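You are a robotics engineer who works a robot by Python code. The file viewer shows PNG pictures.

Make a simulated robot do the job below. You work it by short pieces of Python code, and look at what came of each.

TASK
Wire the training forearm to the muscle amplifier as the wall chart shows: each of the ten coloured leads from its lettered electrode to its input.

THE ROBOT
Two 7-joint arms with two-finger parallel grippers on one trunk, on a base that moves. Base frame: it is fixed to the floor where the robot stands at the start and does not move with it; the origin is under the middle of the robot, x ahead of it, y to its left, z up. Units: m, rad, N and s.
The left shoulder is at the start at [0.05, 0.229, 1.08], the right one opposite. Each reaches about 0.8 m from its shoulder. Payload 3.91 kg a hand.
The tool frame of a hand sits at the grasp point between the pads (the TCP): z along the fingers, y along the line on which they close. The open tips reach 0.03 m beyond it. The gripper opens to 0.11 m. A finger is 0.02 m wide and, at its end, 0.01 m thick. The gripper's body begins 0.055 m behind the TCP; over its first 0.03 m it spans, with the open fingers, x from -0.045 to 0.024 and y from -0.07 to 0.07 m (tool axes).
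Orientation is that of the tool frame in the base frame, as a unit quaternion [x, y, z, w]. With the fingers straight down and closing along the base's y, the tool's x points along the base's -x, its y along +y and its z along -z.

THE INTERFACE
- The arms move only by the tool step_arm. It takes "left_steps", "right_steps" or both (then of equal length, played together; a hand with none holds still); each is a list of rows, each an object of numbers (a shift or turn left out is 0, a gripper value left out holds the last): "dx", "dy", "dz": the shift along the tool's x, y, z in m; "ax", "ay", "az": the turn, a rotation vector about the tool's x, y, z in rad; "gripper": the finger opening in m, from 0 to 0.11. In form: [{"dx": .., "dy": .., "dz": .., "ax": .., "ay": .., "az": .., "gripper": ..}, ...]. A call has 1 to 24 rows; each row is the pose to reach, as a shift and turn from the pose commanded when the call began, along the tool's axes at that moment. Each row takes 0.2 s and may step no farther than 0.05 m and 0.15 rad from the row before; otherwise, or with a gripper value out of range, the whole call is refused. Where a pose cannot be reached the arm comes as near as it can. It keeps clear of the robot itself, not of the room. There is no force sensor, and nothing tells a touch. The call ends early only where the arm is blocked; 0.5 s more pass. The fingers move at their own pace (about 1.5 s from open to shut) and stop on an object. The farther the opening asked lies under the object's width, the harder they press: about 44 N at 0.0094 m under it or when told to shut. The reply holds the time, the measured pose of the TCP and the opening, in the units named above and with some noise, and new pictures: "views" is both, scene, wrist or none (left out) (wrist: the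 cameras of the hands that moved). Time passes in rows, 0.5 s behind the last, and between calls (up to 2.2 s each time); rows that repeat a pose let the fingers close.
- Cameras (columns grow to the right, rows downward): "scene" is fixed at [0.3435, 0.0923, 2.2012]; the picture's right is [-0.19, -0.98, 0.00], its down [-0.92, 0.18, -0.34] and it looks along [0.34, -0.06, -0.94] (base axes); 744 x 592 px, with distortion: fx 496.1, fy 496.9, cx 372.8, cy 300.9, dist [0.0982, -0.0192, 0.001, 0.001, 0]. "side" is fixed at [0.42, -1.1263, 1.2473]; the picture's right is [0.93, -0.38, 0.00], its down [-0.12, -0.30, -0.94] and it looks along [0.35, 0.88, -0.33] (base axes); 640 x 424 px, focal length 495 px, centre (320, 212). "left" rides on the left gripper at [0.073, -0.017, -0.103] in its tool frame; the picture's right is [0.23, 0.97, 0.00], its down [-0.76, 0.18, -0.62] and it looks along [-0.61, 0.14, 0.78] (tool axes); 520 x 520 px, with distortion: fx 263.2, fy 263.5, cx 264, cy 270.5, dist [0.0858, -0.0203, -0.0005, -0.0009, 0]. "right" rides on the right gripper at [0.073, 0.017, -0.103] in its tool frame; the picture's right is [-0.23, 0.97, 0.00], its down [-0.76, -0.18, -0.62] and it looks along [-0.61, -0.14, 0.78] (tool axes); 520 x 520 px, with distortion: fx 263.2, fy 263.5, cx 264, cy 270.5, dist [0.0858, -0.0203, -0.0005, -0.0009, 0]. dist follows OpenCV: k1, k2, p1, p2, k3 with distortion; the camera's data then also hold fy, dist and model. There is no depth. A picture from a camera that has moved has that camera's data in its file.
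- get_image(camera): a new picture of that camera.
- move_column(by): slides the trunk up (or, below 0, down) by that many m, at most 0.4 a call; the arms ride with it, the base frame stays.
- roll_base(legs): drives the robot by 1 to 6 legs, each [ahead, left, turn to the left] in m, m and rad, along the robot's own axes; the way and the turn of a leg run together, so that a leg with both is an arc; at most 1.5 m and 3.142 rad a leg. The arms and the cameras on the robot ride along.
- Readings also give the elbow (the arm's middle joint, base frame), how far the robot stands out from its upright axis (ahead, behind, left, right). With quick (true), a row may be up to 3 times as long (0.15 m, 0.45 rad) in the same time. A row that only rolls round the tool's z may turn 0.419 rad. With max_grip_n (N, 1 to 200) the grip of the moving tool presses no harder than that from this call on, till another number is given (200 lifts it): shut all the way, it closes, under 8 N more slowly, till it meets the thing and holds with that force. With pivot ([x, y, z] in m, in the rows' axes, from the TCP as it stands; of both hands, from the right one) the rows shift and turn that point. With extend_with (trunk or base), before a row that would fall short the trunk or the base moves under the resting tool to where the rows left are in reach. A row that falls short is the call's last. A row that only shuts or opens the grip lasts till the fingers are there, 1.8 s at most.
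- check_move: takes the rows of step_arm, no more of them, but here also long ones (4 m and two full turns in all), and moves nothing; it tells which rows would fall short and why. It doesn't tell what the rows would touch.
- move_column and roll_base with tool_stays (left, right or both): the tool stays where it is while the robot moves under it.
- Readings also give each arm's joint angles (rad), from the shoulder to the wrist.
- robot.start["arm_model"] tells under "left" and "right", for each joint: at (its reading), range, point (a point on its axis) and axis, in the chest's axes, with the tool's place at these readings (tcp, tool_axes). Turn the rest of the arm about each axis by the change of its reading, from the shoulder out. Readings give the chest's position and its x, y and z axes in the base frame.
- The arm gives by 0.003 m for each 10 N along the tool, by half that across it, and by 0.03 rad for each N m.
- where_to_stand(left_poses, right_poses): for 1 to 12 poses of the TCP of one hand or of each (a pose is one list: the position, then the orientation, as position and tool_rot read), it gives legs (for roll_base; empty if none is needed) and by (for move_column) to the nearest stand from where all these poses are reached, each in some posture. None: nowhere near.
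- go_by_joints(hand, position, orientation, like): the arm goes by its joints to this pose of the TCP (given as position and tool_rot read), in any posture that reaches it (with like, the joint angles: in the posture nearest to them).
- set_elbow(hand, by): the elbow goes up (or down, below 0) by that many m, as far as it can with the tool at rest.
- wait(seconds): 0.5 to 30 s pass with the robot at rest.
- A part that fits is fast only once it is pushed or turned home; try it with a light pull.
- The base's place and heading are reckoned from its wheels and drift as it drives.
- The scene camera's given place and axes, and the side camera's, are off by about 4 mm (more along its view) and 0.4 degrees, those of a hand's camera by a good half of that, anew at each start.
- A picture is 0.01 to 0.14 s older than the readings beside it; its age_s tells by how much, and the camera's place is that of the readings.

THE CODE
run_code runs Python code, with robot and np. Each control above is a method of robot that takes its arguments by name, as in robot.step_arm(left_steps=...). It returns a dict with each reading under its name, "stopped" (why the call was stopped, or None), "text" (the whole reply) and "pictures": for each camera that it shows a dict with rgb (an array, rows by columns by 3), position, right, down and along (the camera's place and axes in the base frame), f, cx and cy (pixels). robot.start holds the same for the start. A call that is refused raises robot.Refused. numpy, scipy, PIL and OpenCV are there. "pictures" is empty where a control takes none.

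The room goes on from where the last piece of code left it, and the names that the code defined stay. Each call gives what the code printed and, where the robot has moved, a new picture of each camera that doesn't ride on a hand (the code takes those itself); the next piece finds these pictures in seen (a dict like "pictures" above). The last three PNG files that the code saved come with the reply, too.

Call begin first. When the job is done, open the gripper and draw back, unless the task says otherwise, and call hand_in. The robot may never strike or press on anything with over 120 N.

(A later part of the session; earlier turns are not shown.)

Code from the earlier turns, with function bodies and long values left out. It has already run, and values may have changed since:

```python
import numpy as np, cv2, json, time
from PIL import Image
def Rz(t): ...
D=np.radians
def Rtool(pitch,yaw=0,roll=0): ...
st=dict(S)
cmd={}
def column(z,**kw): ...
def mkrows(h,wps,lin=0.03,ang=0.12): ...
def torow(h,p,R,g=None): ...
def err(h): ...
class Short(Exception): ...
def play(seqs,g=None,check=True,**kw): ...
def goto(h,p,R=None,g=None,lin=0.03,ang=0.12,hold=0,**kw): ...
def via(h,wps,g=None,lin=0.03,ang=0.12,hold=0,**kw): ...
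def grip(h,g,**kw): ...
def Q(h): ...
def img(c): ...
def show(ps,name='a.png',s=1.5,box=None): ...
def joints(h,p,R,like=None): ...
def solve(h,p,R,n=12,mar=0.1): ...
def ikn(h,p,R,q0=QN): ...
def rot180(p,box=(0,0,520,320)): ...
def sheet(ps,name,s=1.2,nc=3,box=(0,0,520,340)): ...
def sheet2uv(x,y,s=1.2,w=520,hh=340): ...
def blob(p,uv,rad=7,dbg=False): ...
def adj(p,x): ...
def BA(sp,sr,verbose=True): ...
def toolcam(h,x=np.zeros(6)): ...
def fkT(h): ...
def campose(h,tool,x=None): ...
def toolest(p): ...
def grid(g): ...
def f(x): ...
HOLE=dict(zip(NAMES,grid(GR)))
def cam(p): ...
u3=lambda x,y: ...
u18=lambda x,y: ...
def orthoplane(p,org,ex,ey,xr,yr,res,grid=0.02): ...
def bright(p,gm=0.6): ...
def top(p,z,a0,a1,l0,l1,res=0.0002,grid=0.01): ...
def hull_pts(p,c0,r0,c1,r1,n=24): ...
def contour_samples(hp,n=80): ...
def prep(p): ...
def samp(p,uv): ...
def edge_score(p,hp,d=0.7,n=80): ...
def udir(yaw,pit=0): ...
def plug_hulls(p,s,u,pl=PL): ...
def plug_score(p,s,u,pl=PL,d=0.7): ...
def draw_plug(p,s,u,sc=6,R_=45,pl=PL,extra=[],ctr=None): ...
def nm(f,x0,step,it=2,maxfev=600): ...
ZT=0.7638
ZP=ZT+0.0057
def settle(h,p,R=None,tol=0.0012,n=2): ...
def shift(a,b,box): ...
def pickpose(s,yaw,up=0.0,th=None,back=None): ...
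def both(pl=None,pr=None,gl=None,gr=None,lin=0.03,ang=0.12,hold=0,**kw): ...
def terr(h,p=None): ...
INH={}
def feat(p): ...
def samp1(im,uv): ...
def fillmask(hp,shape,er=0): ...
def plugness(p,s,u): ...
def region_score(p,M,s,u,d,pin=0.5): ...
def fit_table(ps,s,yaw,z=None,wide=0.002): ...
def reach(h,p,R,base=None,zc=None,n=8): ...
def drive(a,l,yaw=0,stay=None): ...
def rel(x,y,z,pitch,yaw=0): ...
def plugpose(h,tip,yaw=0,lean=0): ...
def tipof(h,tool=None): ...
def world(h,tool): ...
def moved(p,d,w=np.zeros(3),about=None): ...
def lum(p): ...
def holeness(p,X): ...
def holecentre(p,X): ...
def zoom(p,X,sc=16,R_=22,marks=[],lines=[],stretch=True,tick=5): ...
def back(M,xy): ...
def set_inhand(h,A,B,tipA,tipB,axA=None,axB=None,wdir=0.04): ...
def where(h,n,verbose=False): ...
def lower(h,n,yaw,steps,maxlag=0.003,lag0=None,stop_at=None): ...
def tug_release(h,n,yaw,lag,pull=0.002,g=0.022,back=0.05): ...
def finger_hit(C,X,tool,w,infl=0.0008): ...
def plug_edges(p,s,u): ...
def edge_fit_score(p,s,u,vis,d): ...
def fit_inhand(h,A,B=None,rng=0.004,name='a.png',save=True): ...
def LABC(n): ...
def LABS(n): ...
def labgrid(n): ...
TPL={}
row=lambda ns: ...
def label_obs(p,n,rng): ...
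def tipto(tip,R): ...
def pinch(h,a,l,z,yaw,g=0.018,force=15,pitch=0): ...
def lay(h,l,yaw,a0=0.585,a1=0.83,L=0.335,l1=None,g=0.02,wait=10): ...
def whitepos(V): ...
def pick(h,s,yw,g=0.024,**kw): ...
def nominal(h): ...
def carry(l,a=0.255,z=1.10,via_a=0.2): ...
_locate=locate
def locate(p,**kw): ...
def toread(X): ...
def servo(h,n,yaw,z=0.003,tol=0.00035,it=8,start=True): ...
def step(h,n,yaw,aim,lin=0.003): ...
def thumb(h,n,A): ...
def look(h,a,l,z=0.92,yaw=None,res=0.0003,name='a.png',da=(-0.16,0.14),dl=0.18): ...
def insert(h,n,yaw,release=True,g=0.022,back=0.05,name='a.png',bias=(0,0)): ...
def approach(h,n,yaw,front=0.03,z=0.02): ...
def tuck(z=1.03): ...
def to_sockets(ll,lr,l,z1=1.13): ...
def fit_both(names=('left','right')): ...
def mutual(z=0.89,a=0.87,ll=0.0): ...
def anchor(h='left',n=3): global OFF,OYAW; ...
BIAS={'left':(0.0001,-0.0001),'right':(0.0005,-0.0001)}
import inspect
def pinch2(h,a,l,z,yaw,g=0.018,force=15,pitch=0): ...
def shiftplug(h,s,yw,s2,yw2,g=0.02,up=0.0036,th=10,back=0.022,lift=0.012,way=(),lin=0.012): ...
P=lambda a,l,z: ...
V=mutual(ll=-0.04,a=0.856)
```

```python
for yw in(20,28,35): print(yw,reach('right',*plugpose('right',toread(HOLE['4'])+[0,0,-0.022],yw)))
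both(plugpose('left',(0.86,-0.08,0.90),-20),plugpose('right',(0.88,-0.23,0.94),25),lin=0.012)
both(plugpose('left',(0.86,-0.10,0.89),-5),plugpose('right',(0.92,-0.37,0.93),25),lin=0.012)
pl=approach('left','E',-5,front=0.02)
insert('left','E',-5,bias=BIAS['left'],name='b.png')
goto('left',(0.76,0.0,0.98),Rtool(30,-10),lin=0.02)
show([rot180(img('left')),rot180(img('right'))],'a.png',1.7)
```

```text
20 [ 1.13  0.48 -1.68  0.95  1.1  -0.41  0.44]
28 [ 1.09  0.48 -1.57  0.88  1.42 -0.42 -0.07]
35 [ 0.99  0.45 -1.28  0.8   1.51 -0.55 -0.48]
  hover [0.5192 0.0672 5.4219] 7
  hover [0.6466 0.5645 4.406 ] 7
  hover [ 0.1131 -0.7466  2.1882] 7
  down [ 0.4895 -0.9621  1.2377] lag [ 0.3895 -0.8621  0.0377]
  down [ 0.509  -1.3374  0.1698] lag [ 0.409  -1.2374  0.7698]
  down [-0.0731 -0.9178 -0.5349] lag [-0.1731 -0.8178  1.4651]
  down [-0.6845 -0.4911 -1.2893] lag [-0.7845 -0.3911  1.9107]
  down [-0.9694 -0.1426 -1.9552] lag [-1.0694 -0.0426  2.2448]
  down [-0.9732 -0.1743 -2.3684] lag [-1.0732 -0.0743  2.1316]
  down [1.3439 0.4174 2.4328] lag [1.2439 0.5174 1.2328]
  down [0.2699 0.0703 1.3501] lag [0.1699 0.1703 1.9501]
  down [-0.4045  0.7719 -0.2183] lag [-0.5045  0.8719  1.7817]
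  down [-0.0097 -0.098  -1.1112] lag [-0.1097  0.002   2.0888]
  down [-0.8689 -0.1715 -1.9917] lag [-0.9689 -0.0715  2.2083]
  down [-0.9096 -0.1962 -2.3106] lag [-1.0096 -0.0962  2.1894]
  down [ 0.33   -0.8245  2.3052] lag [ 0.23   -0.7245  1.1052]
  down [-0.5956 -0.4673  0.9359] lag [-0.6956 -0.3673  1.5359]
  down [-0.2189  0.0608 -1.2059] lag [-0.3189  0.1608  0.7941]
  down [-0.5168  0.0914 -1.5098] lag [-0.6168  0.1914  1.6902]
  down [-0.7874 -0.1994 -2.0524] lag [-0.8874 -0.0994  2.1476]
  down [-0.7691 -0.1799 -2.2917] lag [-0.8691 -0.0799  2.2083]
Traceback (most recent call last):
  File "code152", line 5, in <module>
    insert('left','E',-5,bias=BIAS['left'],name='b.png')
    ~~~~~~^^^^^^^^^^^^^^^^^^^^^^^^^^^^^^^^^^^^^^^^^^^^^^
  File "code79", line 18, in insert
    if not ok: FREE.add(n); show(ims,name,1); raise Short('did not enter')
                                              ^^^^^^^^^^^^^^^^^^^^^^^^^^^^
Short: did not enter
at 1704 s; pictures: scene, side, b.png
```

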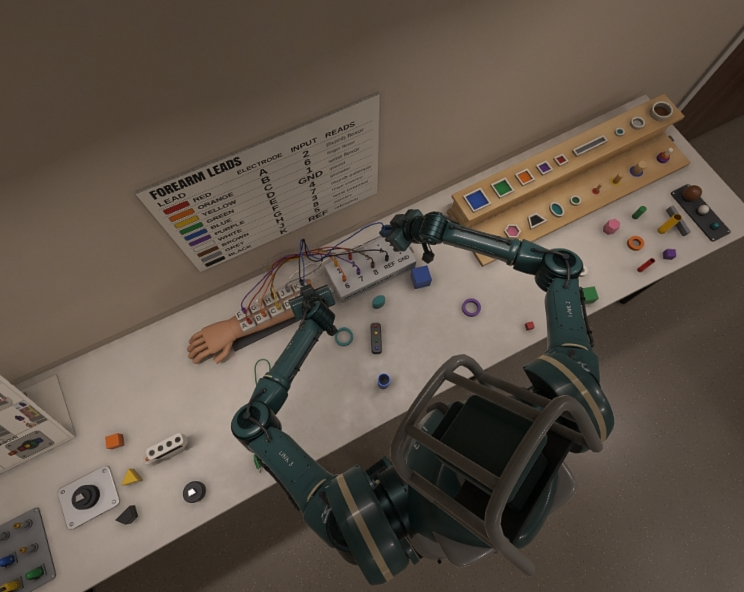

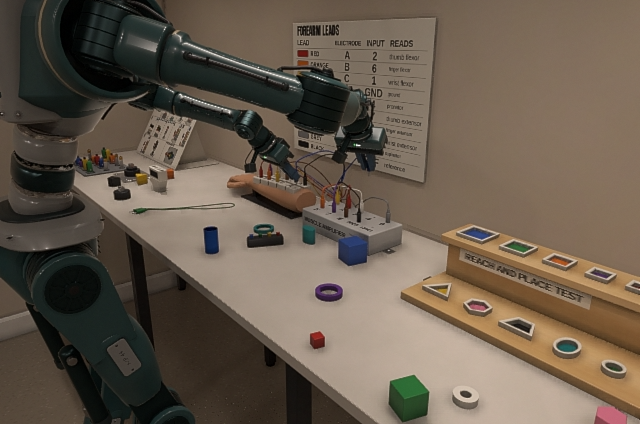

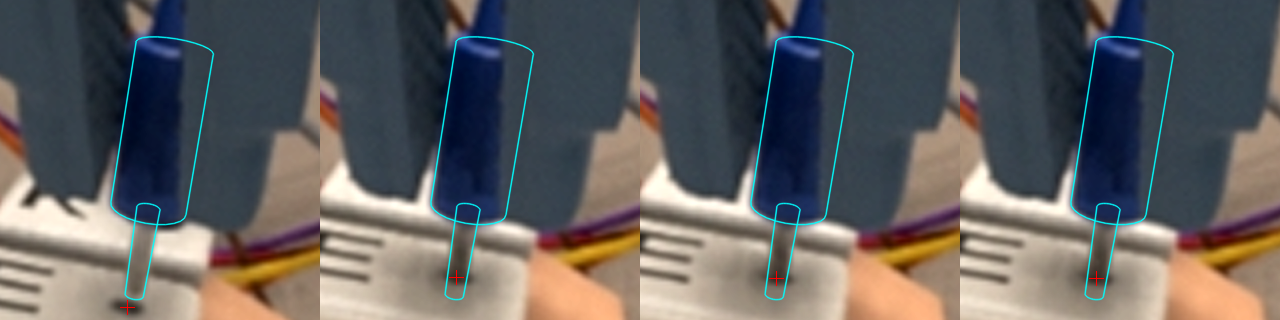

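```python
src=inspect.getsource(insert).replace("(0.0012,-0.0006,-0.002,-0.0032,-0.0042,-0.0045)","(0.0012,-0.0006,-0.002,-0.0032,-0.0042,-0.0052,-0.0058)")
exec(src)
insert('left','E',-5,bias=(-0.0006,-0.0002),name='b.png')
goto('left',(0.76,0.0,0.98),Rtool(30,-10),lin=0.02)
show([rot180(img('left')),rot180(img('right'))],'a.png',1.7)
```

```text
hover [-1.8713 -1.4993  6.1265] 7
  hover [-1.7686  0.0984  4.2018] 7
  hover [-0.8854  0.0478  2.7782] 7
  down [-1.6312 -0.2071  1.4236] lag [-1.0312 -0.0071  0.2236]
  down [-1.3942  0.3111 -0.3826] lag [-0.7942  0.5111  0.2174]
  down [-0.9299 -0.1508 -1.8107] lag [-0.3299  0.0492  0.1893]
  down [-0.907  -0.1162 -2.9615] lag [-0.307   0.0838  0.2385]
  push (depth/lag) -6.0/1.5 -7.4/3.1 -8.8/4.7 -9.7/5.3 -12.2/4.3 -13.4/4.6 -13.8/5.7 -13.8/7.2 side [-0.8355 -0.2535]
  pulled: tip [ -0.7836  -0.2408 -13.8071] lag [-0.3301 -0.1827 -1.9896]
at 1718 s; pictures: scene, side, b.png, a.png
```

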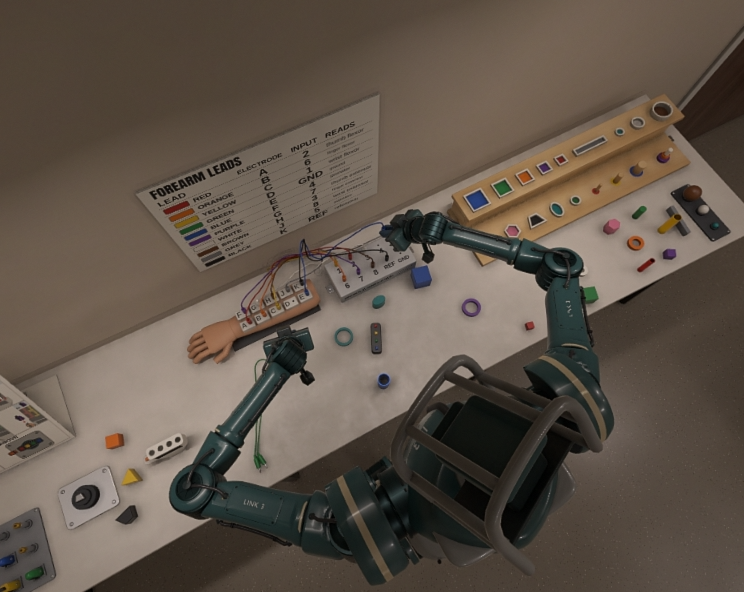

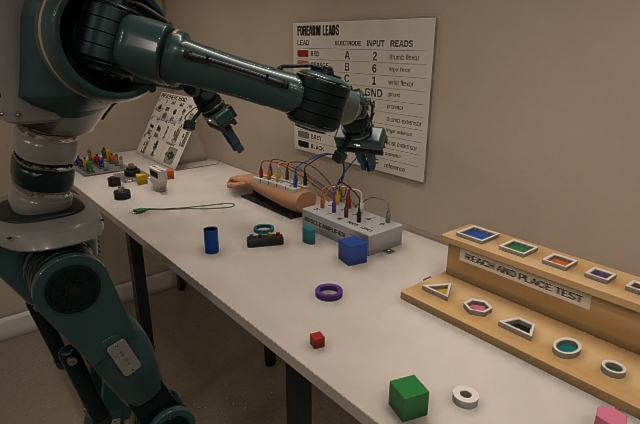

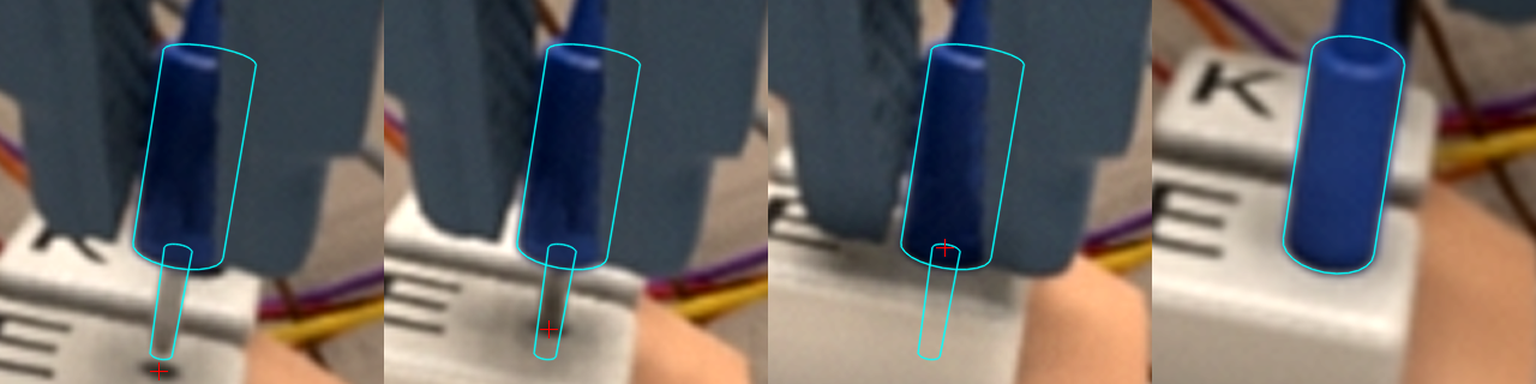

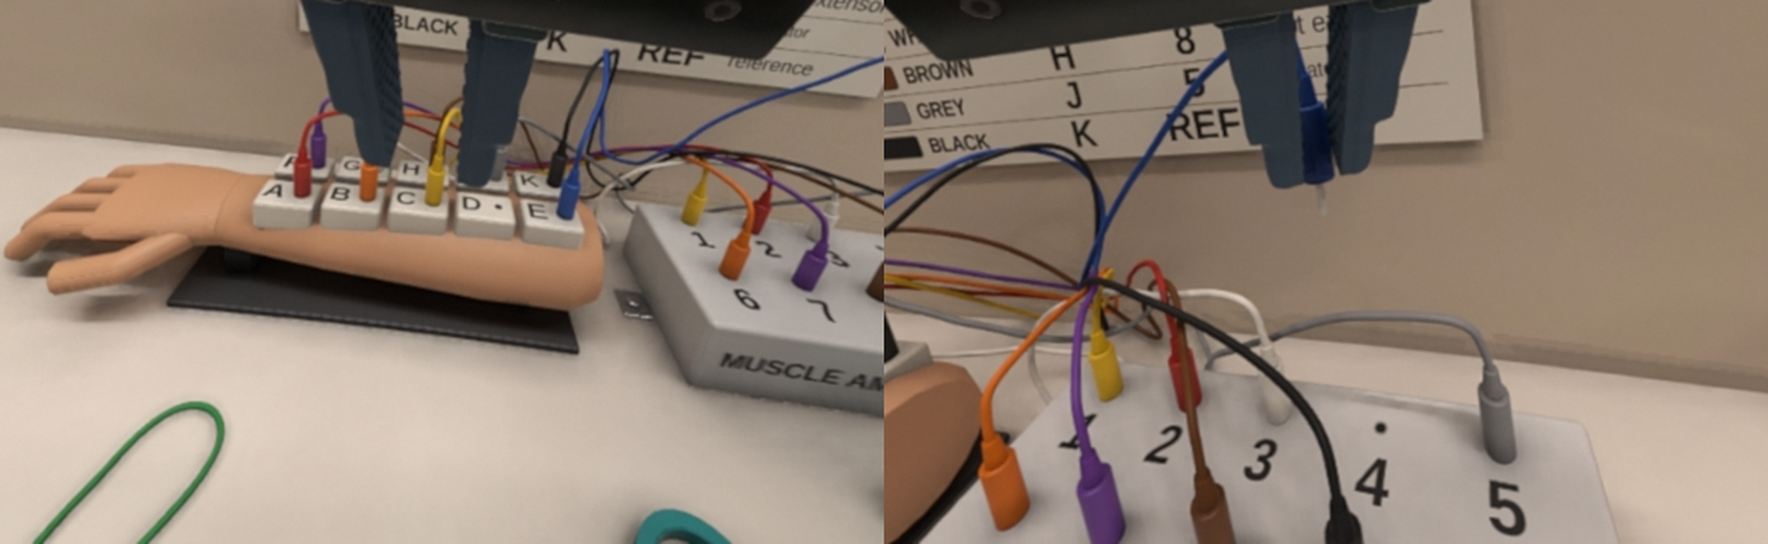

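```python
H=toread(HOLE['4']); d=Rz(D(28))@np.array([-1.,0,0])
via('right',[plugpose('right',H+0.012*d+[0,0,0.075],28),plugpose('right',H+0.005*d+[0,0,0.035],28),plugpose('right',H+[0,0,0.016],28)],lin=0.008,hold=1)
p=img('right'); A=locate(cam(p)); show([rot180(img('left')),rot180(p)],'a.png',1.7)
```

```text
locate right L3 L8 4 GND res 0.06 corr [ 0.8 -2.2  0.7  3.3 -0.1  1.1]
at 1722 s; pictures: scene, side, a.png
```

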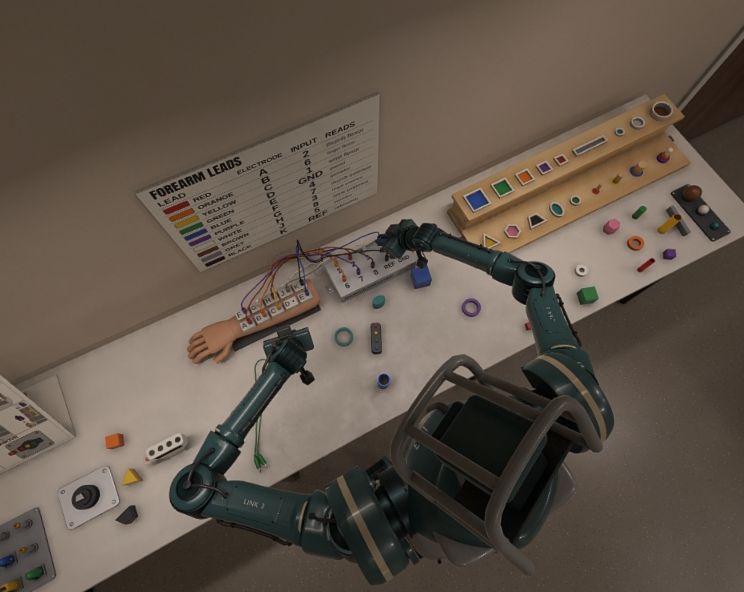

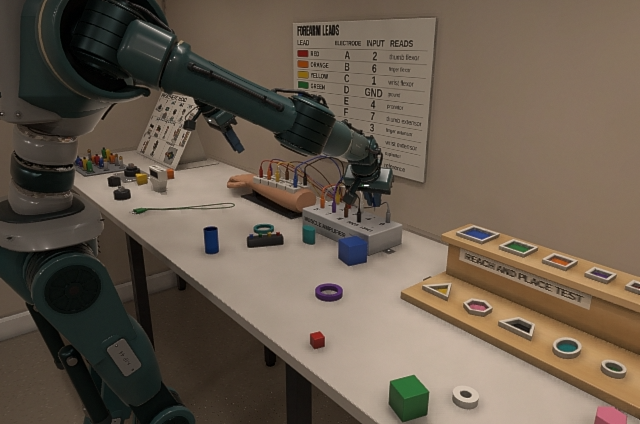

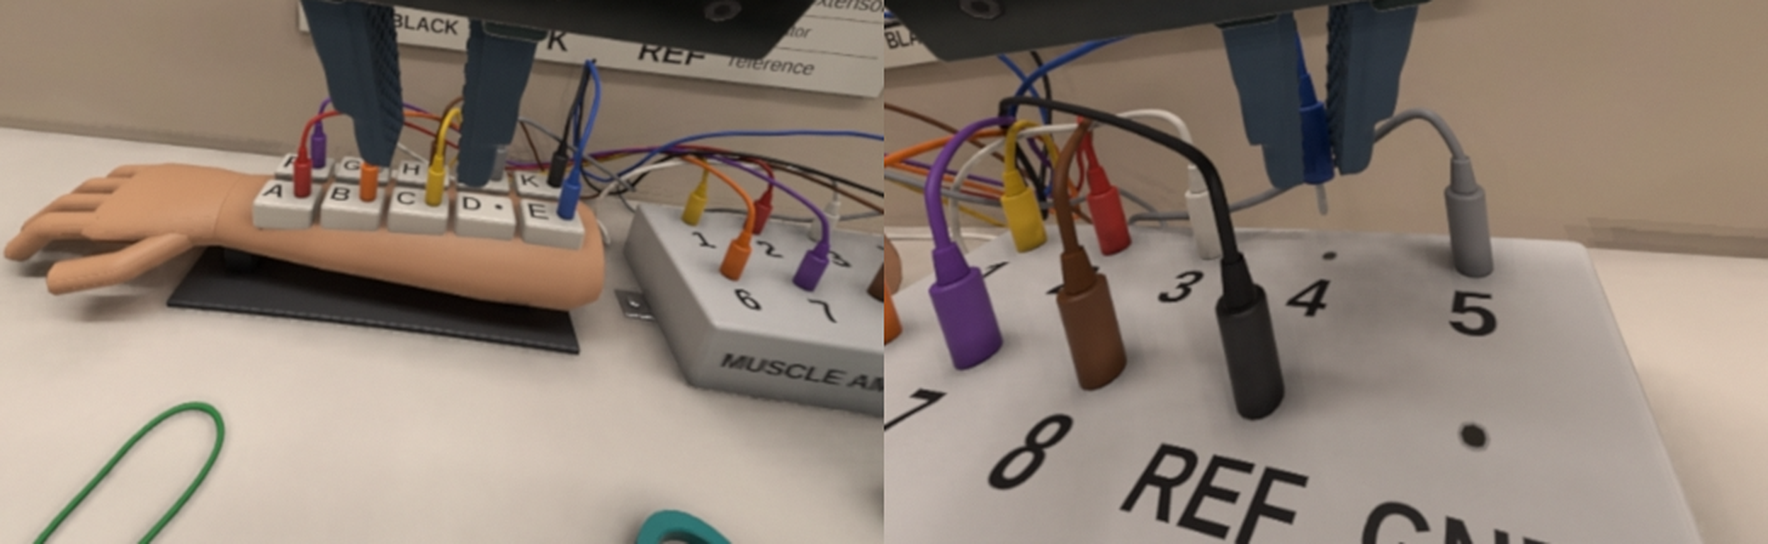

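```python
print(list(TPL.keys()))
for n in('3','4','5','8','REF','GND','7'):
    try: print(n,label_obs(A,n,0.004))
    except Exception as e: print(n,repr(e))
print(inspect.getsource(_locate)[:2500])
ims=[cv2.resize(np.clip(TPL[n],0,255).astype(np.uint8),None,fx=3,fy=3) for n in('3','4','5') if n in TPL]
Image.fromarray(np.hstack(ims)).save('a.png')
```

```text
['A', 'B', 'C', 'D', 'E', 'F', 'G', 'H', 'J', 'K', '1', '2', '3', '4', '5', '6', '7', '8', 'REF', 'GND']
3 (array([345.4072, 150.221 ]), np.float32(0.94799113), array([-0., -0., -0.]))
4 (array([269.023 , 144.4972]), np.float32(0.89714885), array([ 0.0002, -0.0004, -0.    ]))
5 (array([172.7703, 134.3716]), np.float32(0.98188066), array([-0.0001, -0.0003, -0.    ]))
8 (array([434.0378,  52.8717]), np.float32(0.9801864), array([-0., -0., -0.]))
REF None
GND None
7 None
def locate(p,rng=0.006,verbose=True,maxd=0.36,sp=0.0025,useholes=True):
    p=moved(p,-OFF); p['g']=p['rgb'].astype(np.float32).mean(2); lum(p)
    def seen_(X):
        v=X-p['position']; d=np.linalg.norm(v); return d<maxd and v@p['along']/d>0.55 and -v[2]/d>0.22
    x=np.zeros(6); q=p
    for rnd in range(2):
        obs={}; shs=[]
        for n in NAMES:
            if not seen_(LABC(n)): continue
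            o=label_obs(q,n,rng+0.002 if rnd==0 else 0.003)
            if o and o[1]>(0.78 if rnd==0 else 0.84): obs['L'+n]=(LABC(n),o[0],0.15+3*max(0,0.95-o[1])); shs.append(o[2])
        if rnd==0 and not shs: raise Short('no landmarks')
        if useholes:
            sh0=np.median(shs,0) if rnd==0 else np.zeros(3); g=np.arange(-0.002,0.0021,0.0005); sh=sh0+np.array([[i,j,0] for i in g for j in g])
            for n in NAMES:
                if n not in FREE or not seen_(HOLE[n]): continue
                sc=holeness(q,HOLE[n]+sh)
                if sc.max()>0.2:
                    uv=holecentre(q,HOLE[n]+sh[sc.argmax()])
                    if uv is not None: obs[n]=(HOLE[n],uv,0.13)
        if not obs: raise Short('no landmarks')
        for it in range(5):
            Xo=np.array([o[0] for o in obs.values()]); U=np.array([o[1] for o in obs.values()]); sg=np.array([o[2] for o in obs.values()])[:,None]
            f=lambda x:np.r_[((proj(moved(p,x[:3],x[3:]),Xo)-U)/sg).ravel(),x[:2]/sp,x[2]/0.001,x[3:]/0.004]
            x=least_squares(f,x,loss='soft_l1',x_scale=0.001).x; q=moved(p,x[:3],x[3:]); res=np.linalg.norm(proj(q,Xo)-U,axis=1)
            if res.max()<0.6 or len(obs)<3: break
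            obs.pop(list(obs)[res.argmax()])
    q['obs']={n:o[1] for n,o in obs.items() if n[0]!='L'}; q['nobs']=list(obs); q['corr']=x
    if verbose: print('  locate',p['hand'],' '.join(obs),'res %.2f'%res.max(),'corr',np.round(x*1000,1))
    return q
at 1722 s; pictures: a.png
```

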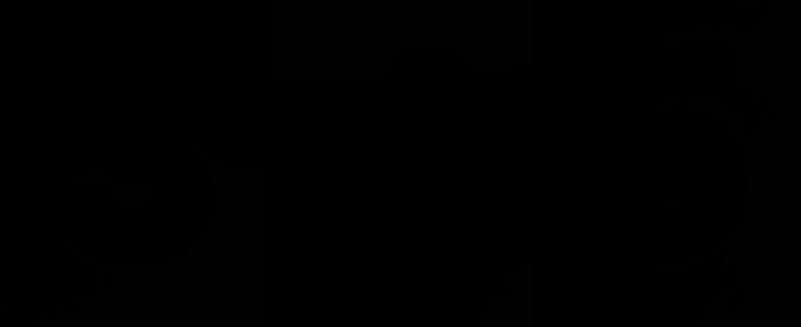

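```python
insert('right','4',28,bias=BIAS['right'],name='b.png',g=0.02)
p1=img('right'); goto('right',cmd['right'][0]+[-0.02,-0.01,0.05],lin=0.012); goto('right',(0.79,-0.38,0.98),Rtool(30,5),lin=0.015)
show([rot180(p1),rot180(img('right'))],'a.png',1.7)
```

```text
hover [0.4589 0.1566 4.1985] 4
  hover [ 0.5574 -0.3574  2.7853] 4
  hover [ 0.5066 -0.4201  2.7031] 4
  down [ 0.7144 -0.4086  2.6908] lag [ 0.2144 -0.3086  1.4908]
  down [ 0.3868 -0.891  -0.5687] lag [-0.1132 -0.791   0.0313]
  down [ 0.5424  0.2518 -2.6442] lag [ 0.0424  0.3518 -0.6442]
  push (depth/lag) -6.2/1.3 -7.8/2.7 -8.5/5.0 -9.1/5.9 -9.9/6.6 -12.8/5.2 -13.7/5.8 -13.8/7.2 side [0.564  0.7442]
  pulled: tip [  0.5156   0.7122 -13.9664] lag [ 0.2444  0.5863 -2.1561]
at 1736 s; pictures: scene, side, b.png, a.png
```

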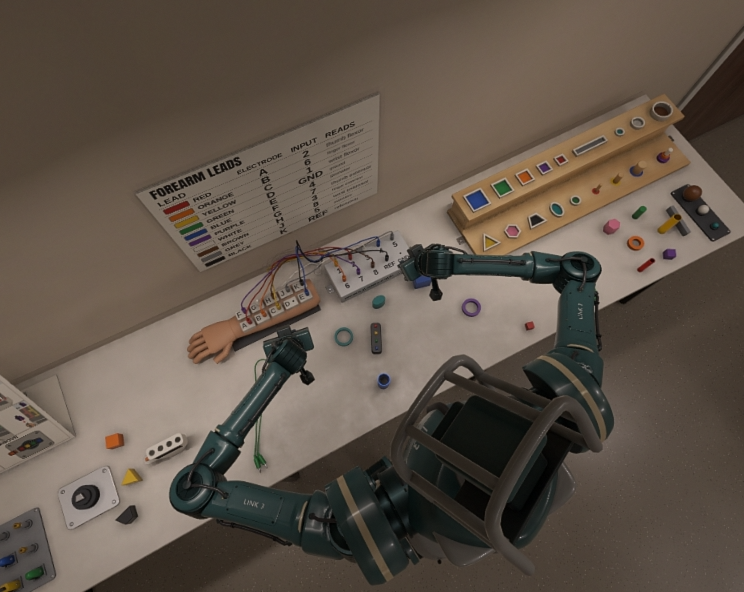

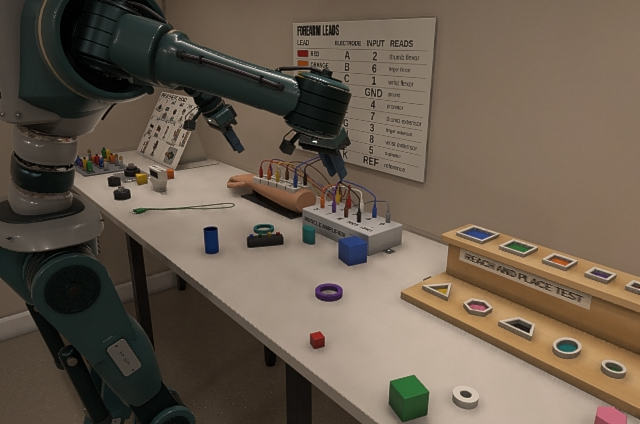

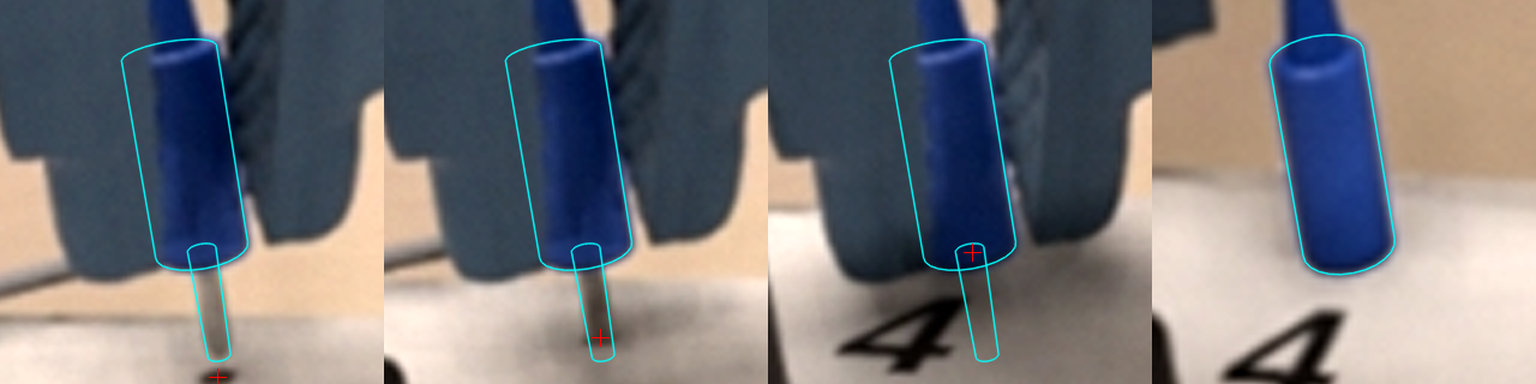

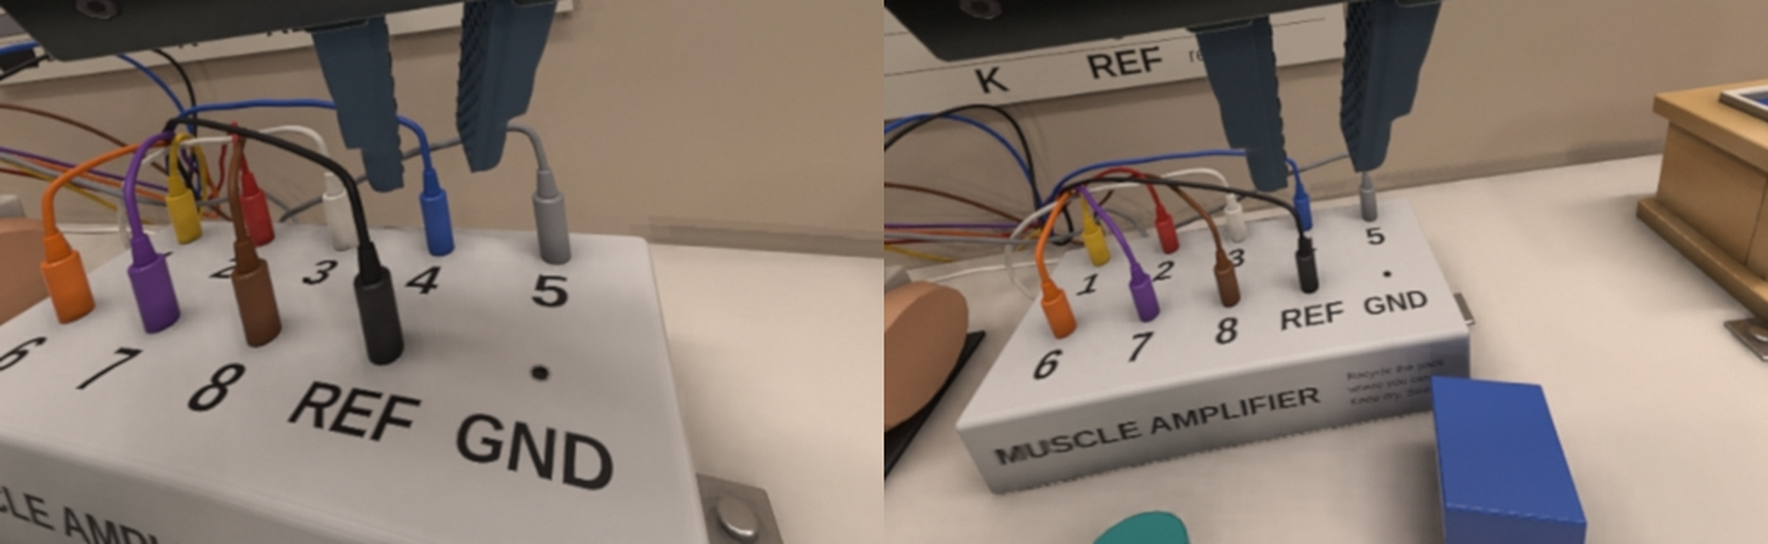

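```python
tuck(); drive(0.2,-0.19,0); drive(0.2,0.0,0); column(1.225)
V=look('left',0.66,0.16,z=0.97,da=(-0.18,0.16),dl=0.18)
```

```text
base [ 0.2056 -0.1976  0.0123] 1.2519
base [ 0.1967 -0.0001  0.0103] 1.2504
at 1744 s; pictures: scene, side, a.png
```

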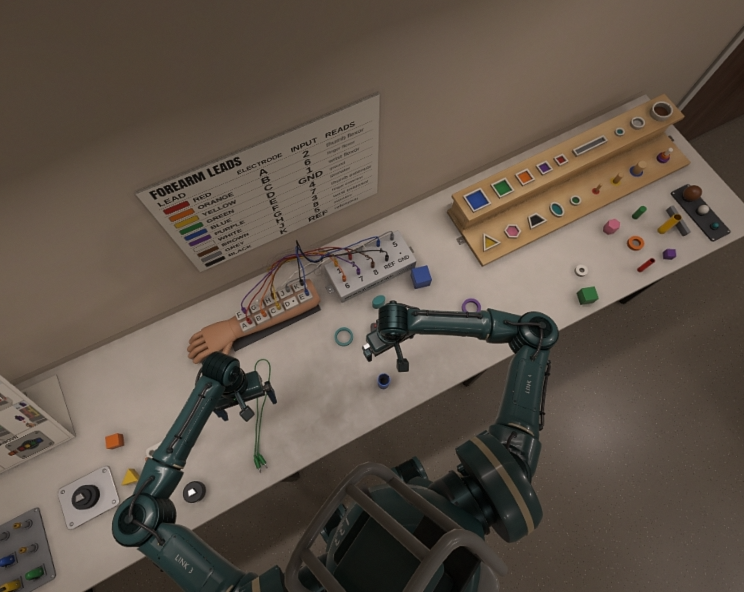

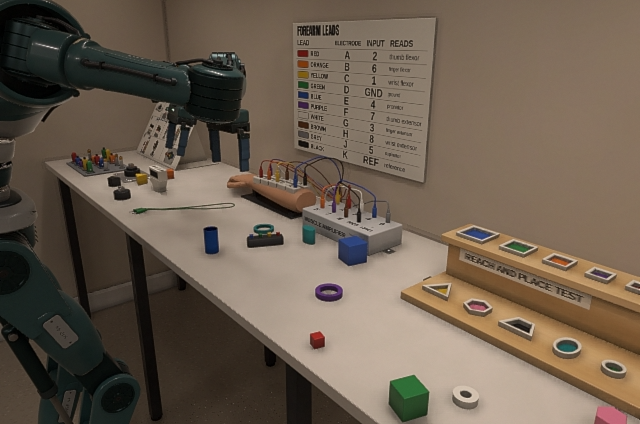

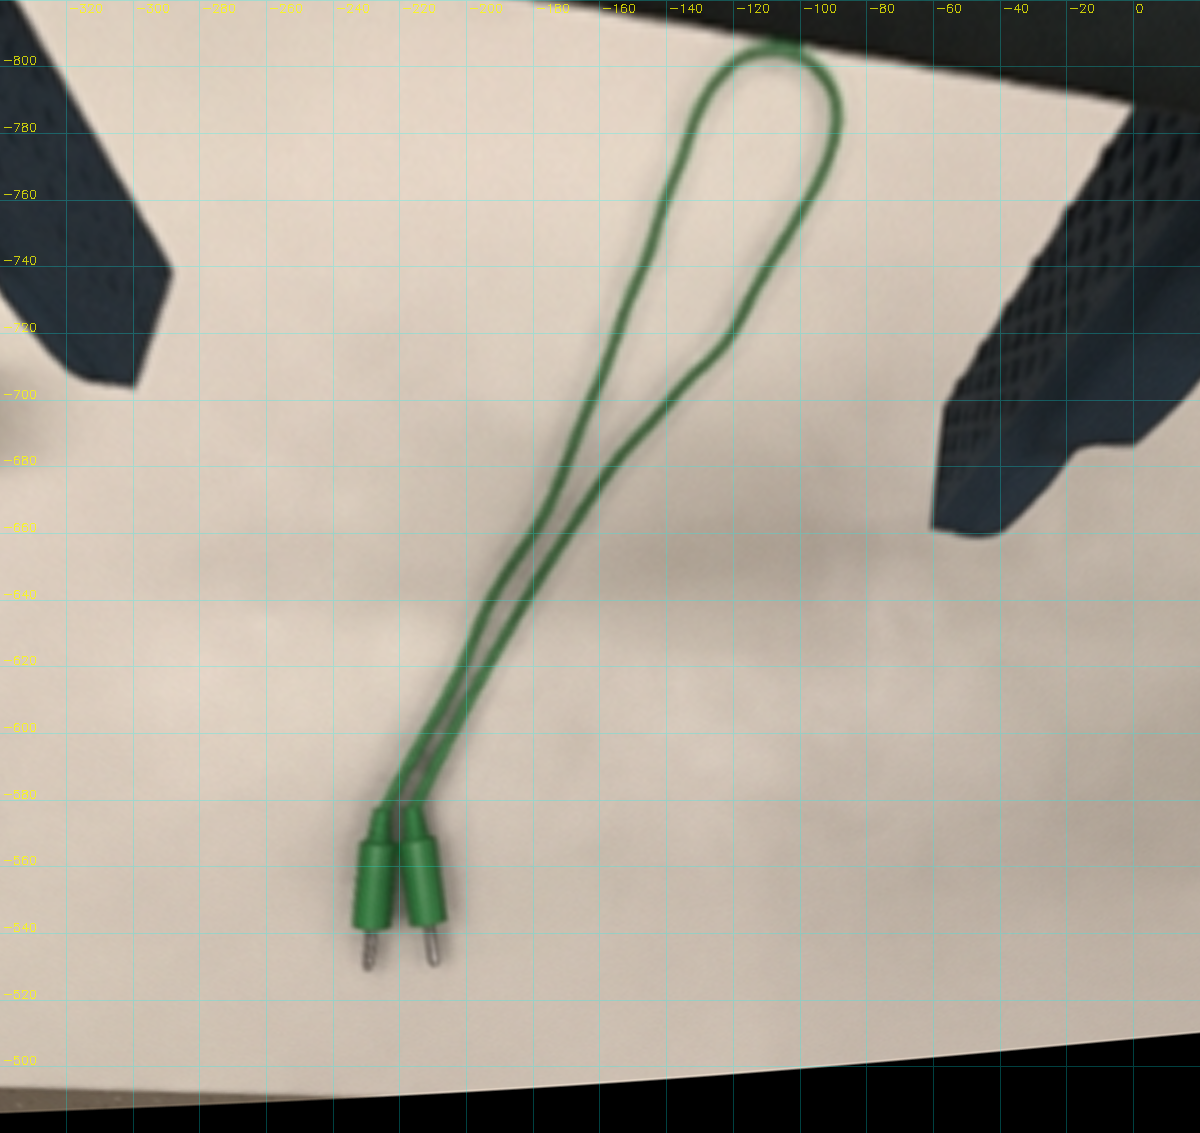

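```python
grip('left',0.015)
Rg,p=pinch2('left',0.712,0.127,ZT-0.0007,-40,g=0.015)
if st['left_width']>0.0015:
    R2=Rtool(0,-8)
    via('left',[(tipto((0.712,0.127,ZT+0.003),Rg),Rg),(tipto((0.712,0.085,ZT+0.003),R2),R2)],lin=0.003,ang=0.04,hold=6)
grip('left',0.018); goto('left',cmd['left'][0]+[0,0,0.06],lin=0.015)
V=look('left',0.66,0.15,z=0.97,da=(-0.18,0.16),dl=0.18)
```

```text
e [-0.159   1.7999  0.    ] left [-0.3173 -0.2481  0.1883]
width 0.0018
at 1759 s; pictures: scene, side, a.png
```

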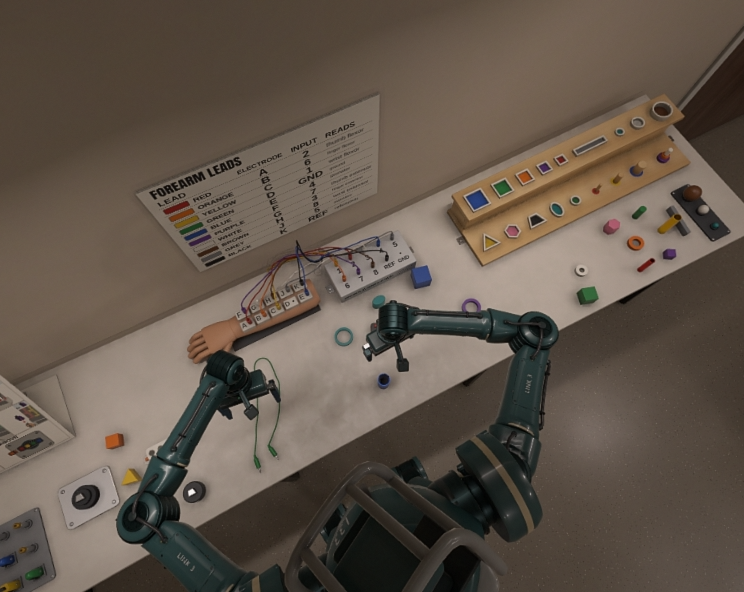

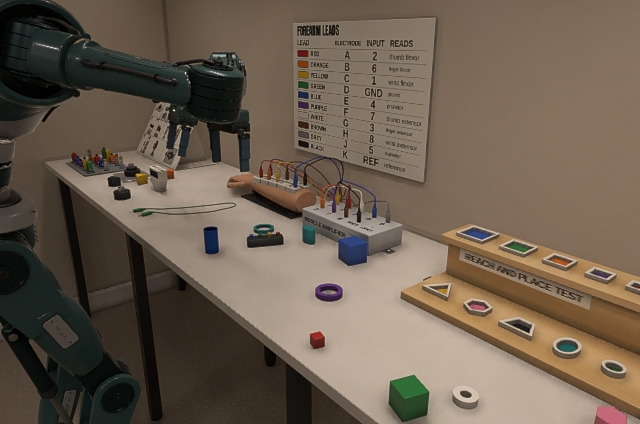

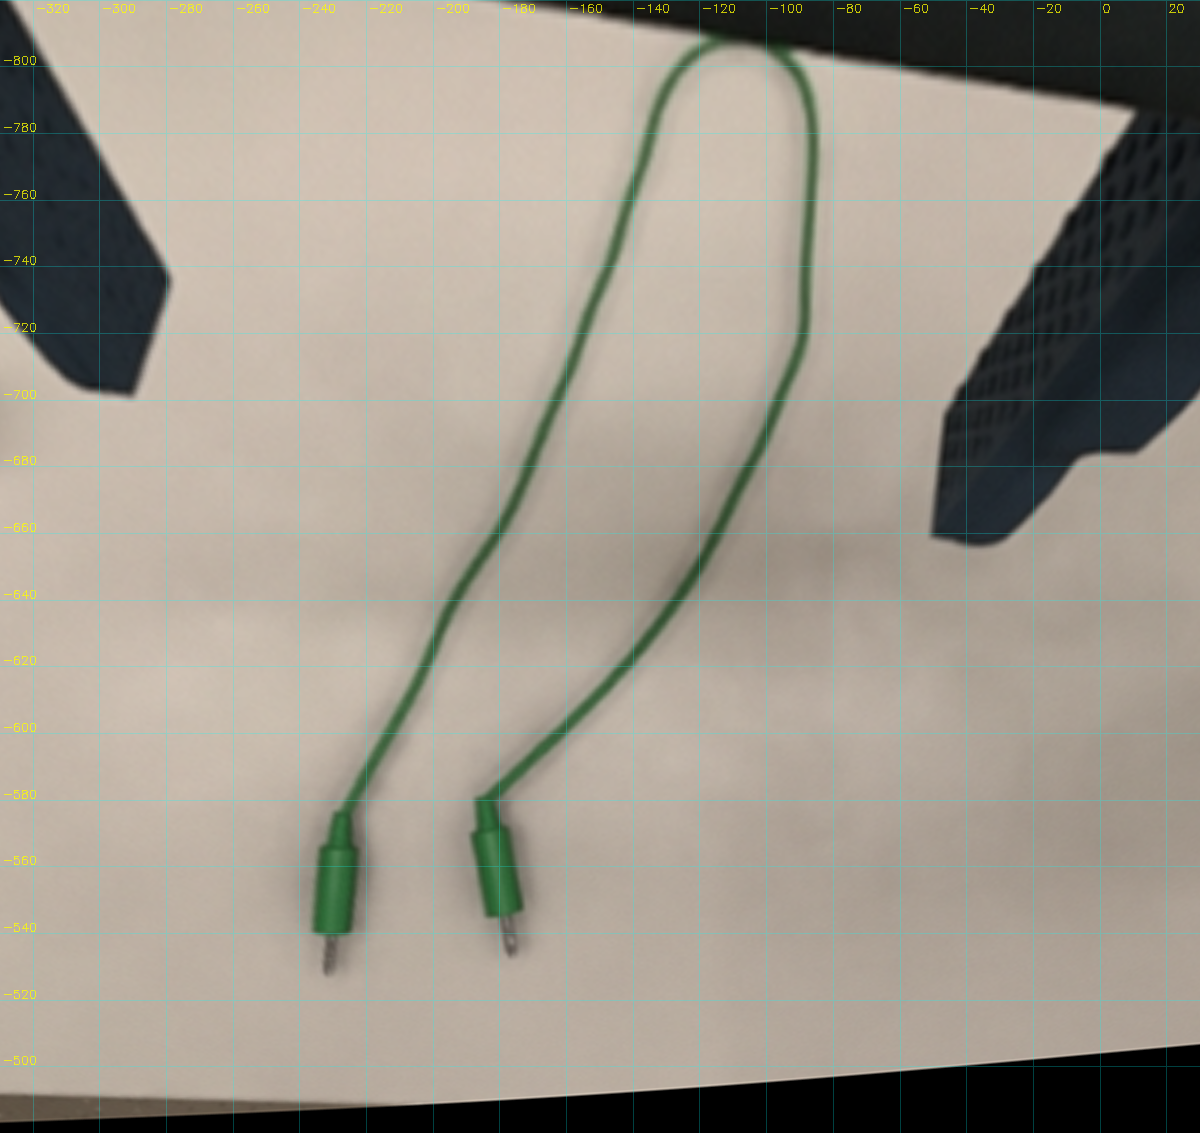

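```python
A1=shiftplug('left',(0.546,0.1785),D(190),(0.535,0.075),D(180),g=0.019,lin=0.01)
goto('left',(0.60,0.19,0.90),Rtool(-15,-10),g=0.11,hold=1); V=cam(img('left'))
show([top(V,ZP,0.48,0.70,0.03,0.31,res=0.0003,grid=0.02)],'a.png',1)
```

```text
fit [0.5462 0.1808 0.7695] 182.89052775548228 1.046749234199524
w 0.0107
at 1777 s; pictures: scene, side, a.png
```

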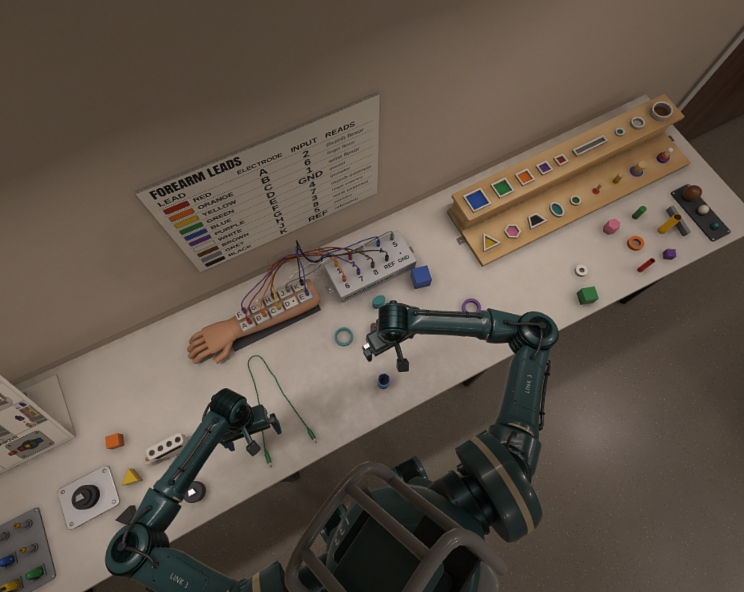

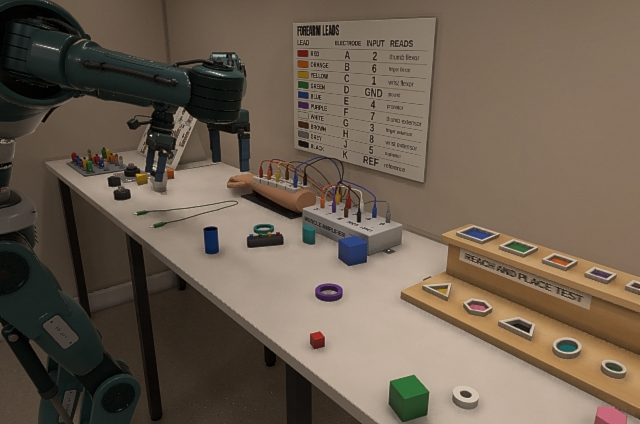

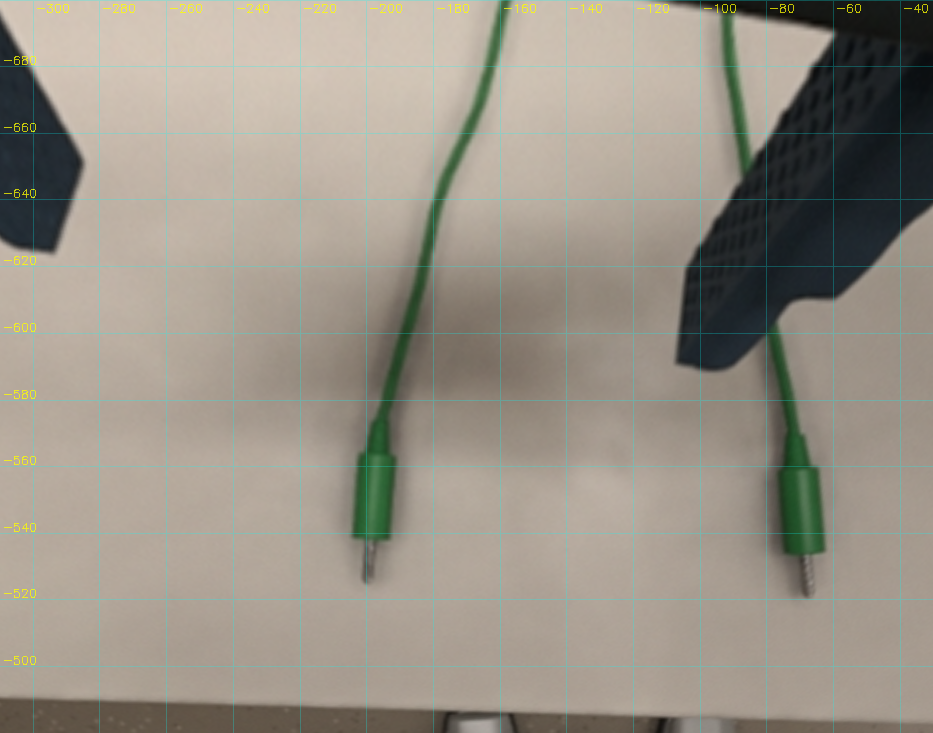

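```python
A1=shiftplug('left',(0.538,0.1985),D(176),(0.536,0.13),D(180),g=0.019,lin=0.01)
goto('left',(0.60,0.13,0.98),Rtool(0,0),g=0.11); drive(0.2,0.09,0)
goto('right',(0.60,-0.22,1.0),Rtool(0,0))
V=look('left',0.62,0.11)
```

```text
fit [0.5375 0.197  0.7695] 181.26962073071573 1.1407549381256104
w 0.0107
base [0.1974 0.0898 0.0113] 1.2262
at 1798 s; pictures: scene, side, a.png
```

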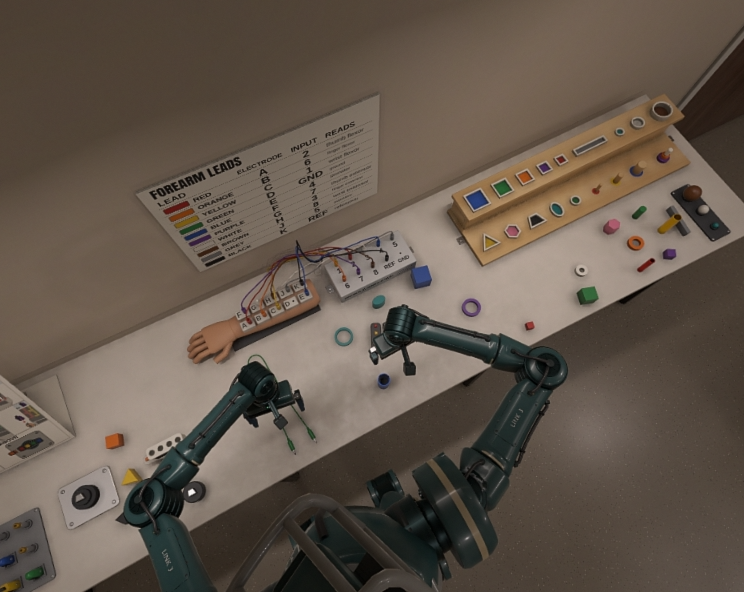

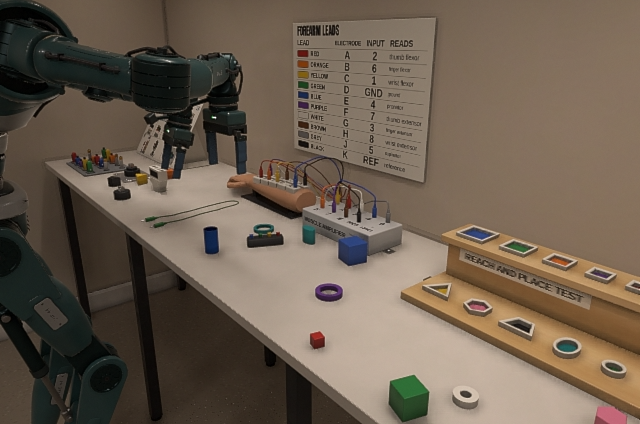

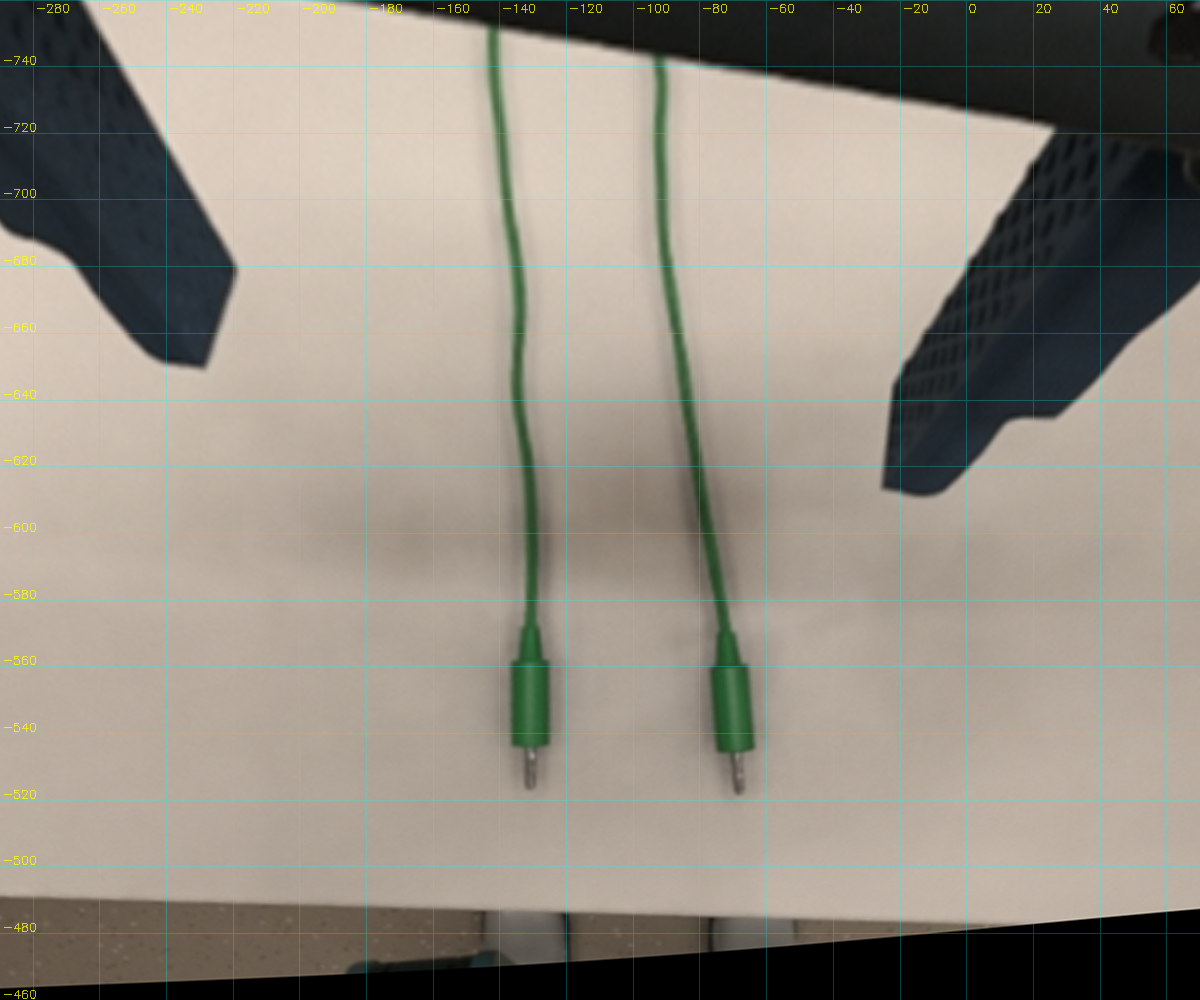

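```python
pick('left',(0.536,0.131),D(180),name='b.png')
via('left',[((0.62,0.155,0.88),Rtool(-35,0)),((0.74,0.28,0.95),Rtool(0,0))],lin=0.02)
goto('right',(0.58,0.06,0.87),Rtool(-25,10),g=0.11,hold=2); V=cam(img('right'))
show([top(V,ZP,0.48,0.68,-0.06,0.18,res=0.0003,grid=0.02)],'a.png',1)
```

```text
fit1 [0.5347 0.1299 0.7695] 180.7038247206685 1.3507634401321411
fit2 [0.5363 0.1298 0.7695] 180.85662651093853 1.3803308010101318 e [-0.0015 -0.0001  0.0003]
  up -0.0018 err [ 0.2535 -0.1468  0.135 ] [ 2.242  -3.2884]
width 0.0105 0.0105 in hand (array([ 0.0047, -0.    ,  0.0356]), array([ 0.6428, -0.    ,  0.766 ]))
at 1816 s; pictures: scene, side, b.png, a.png
```

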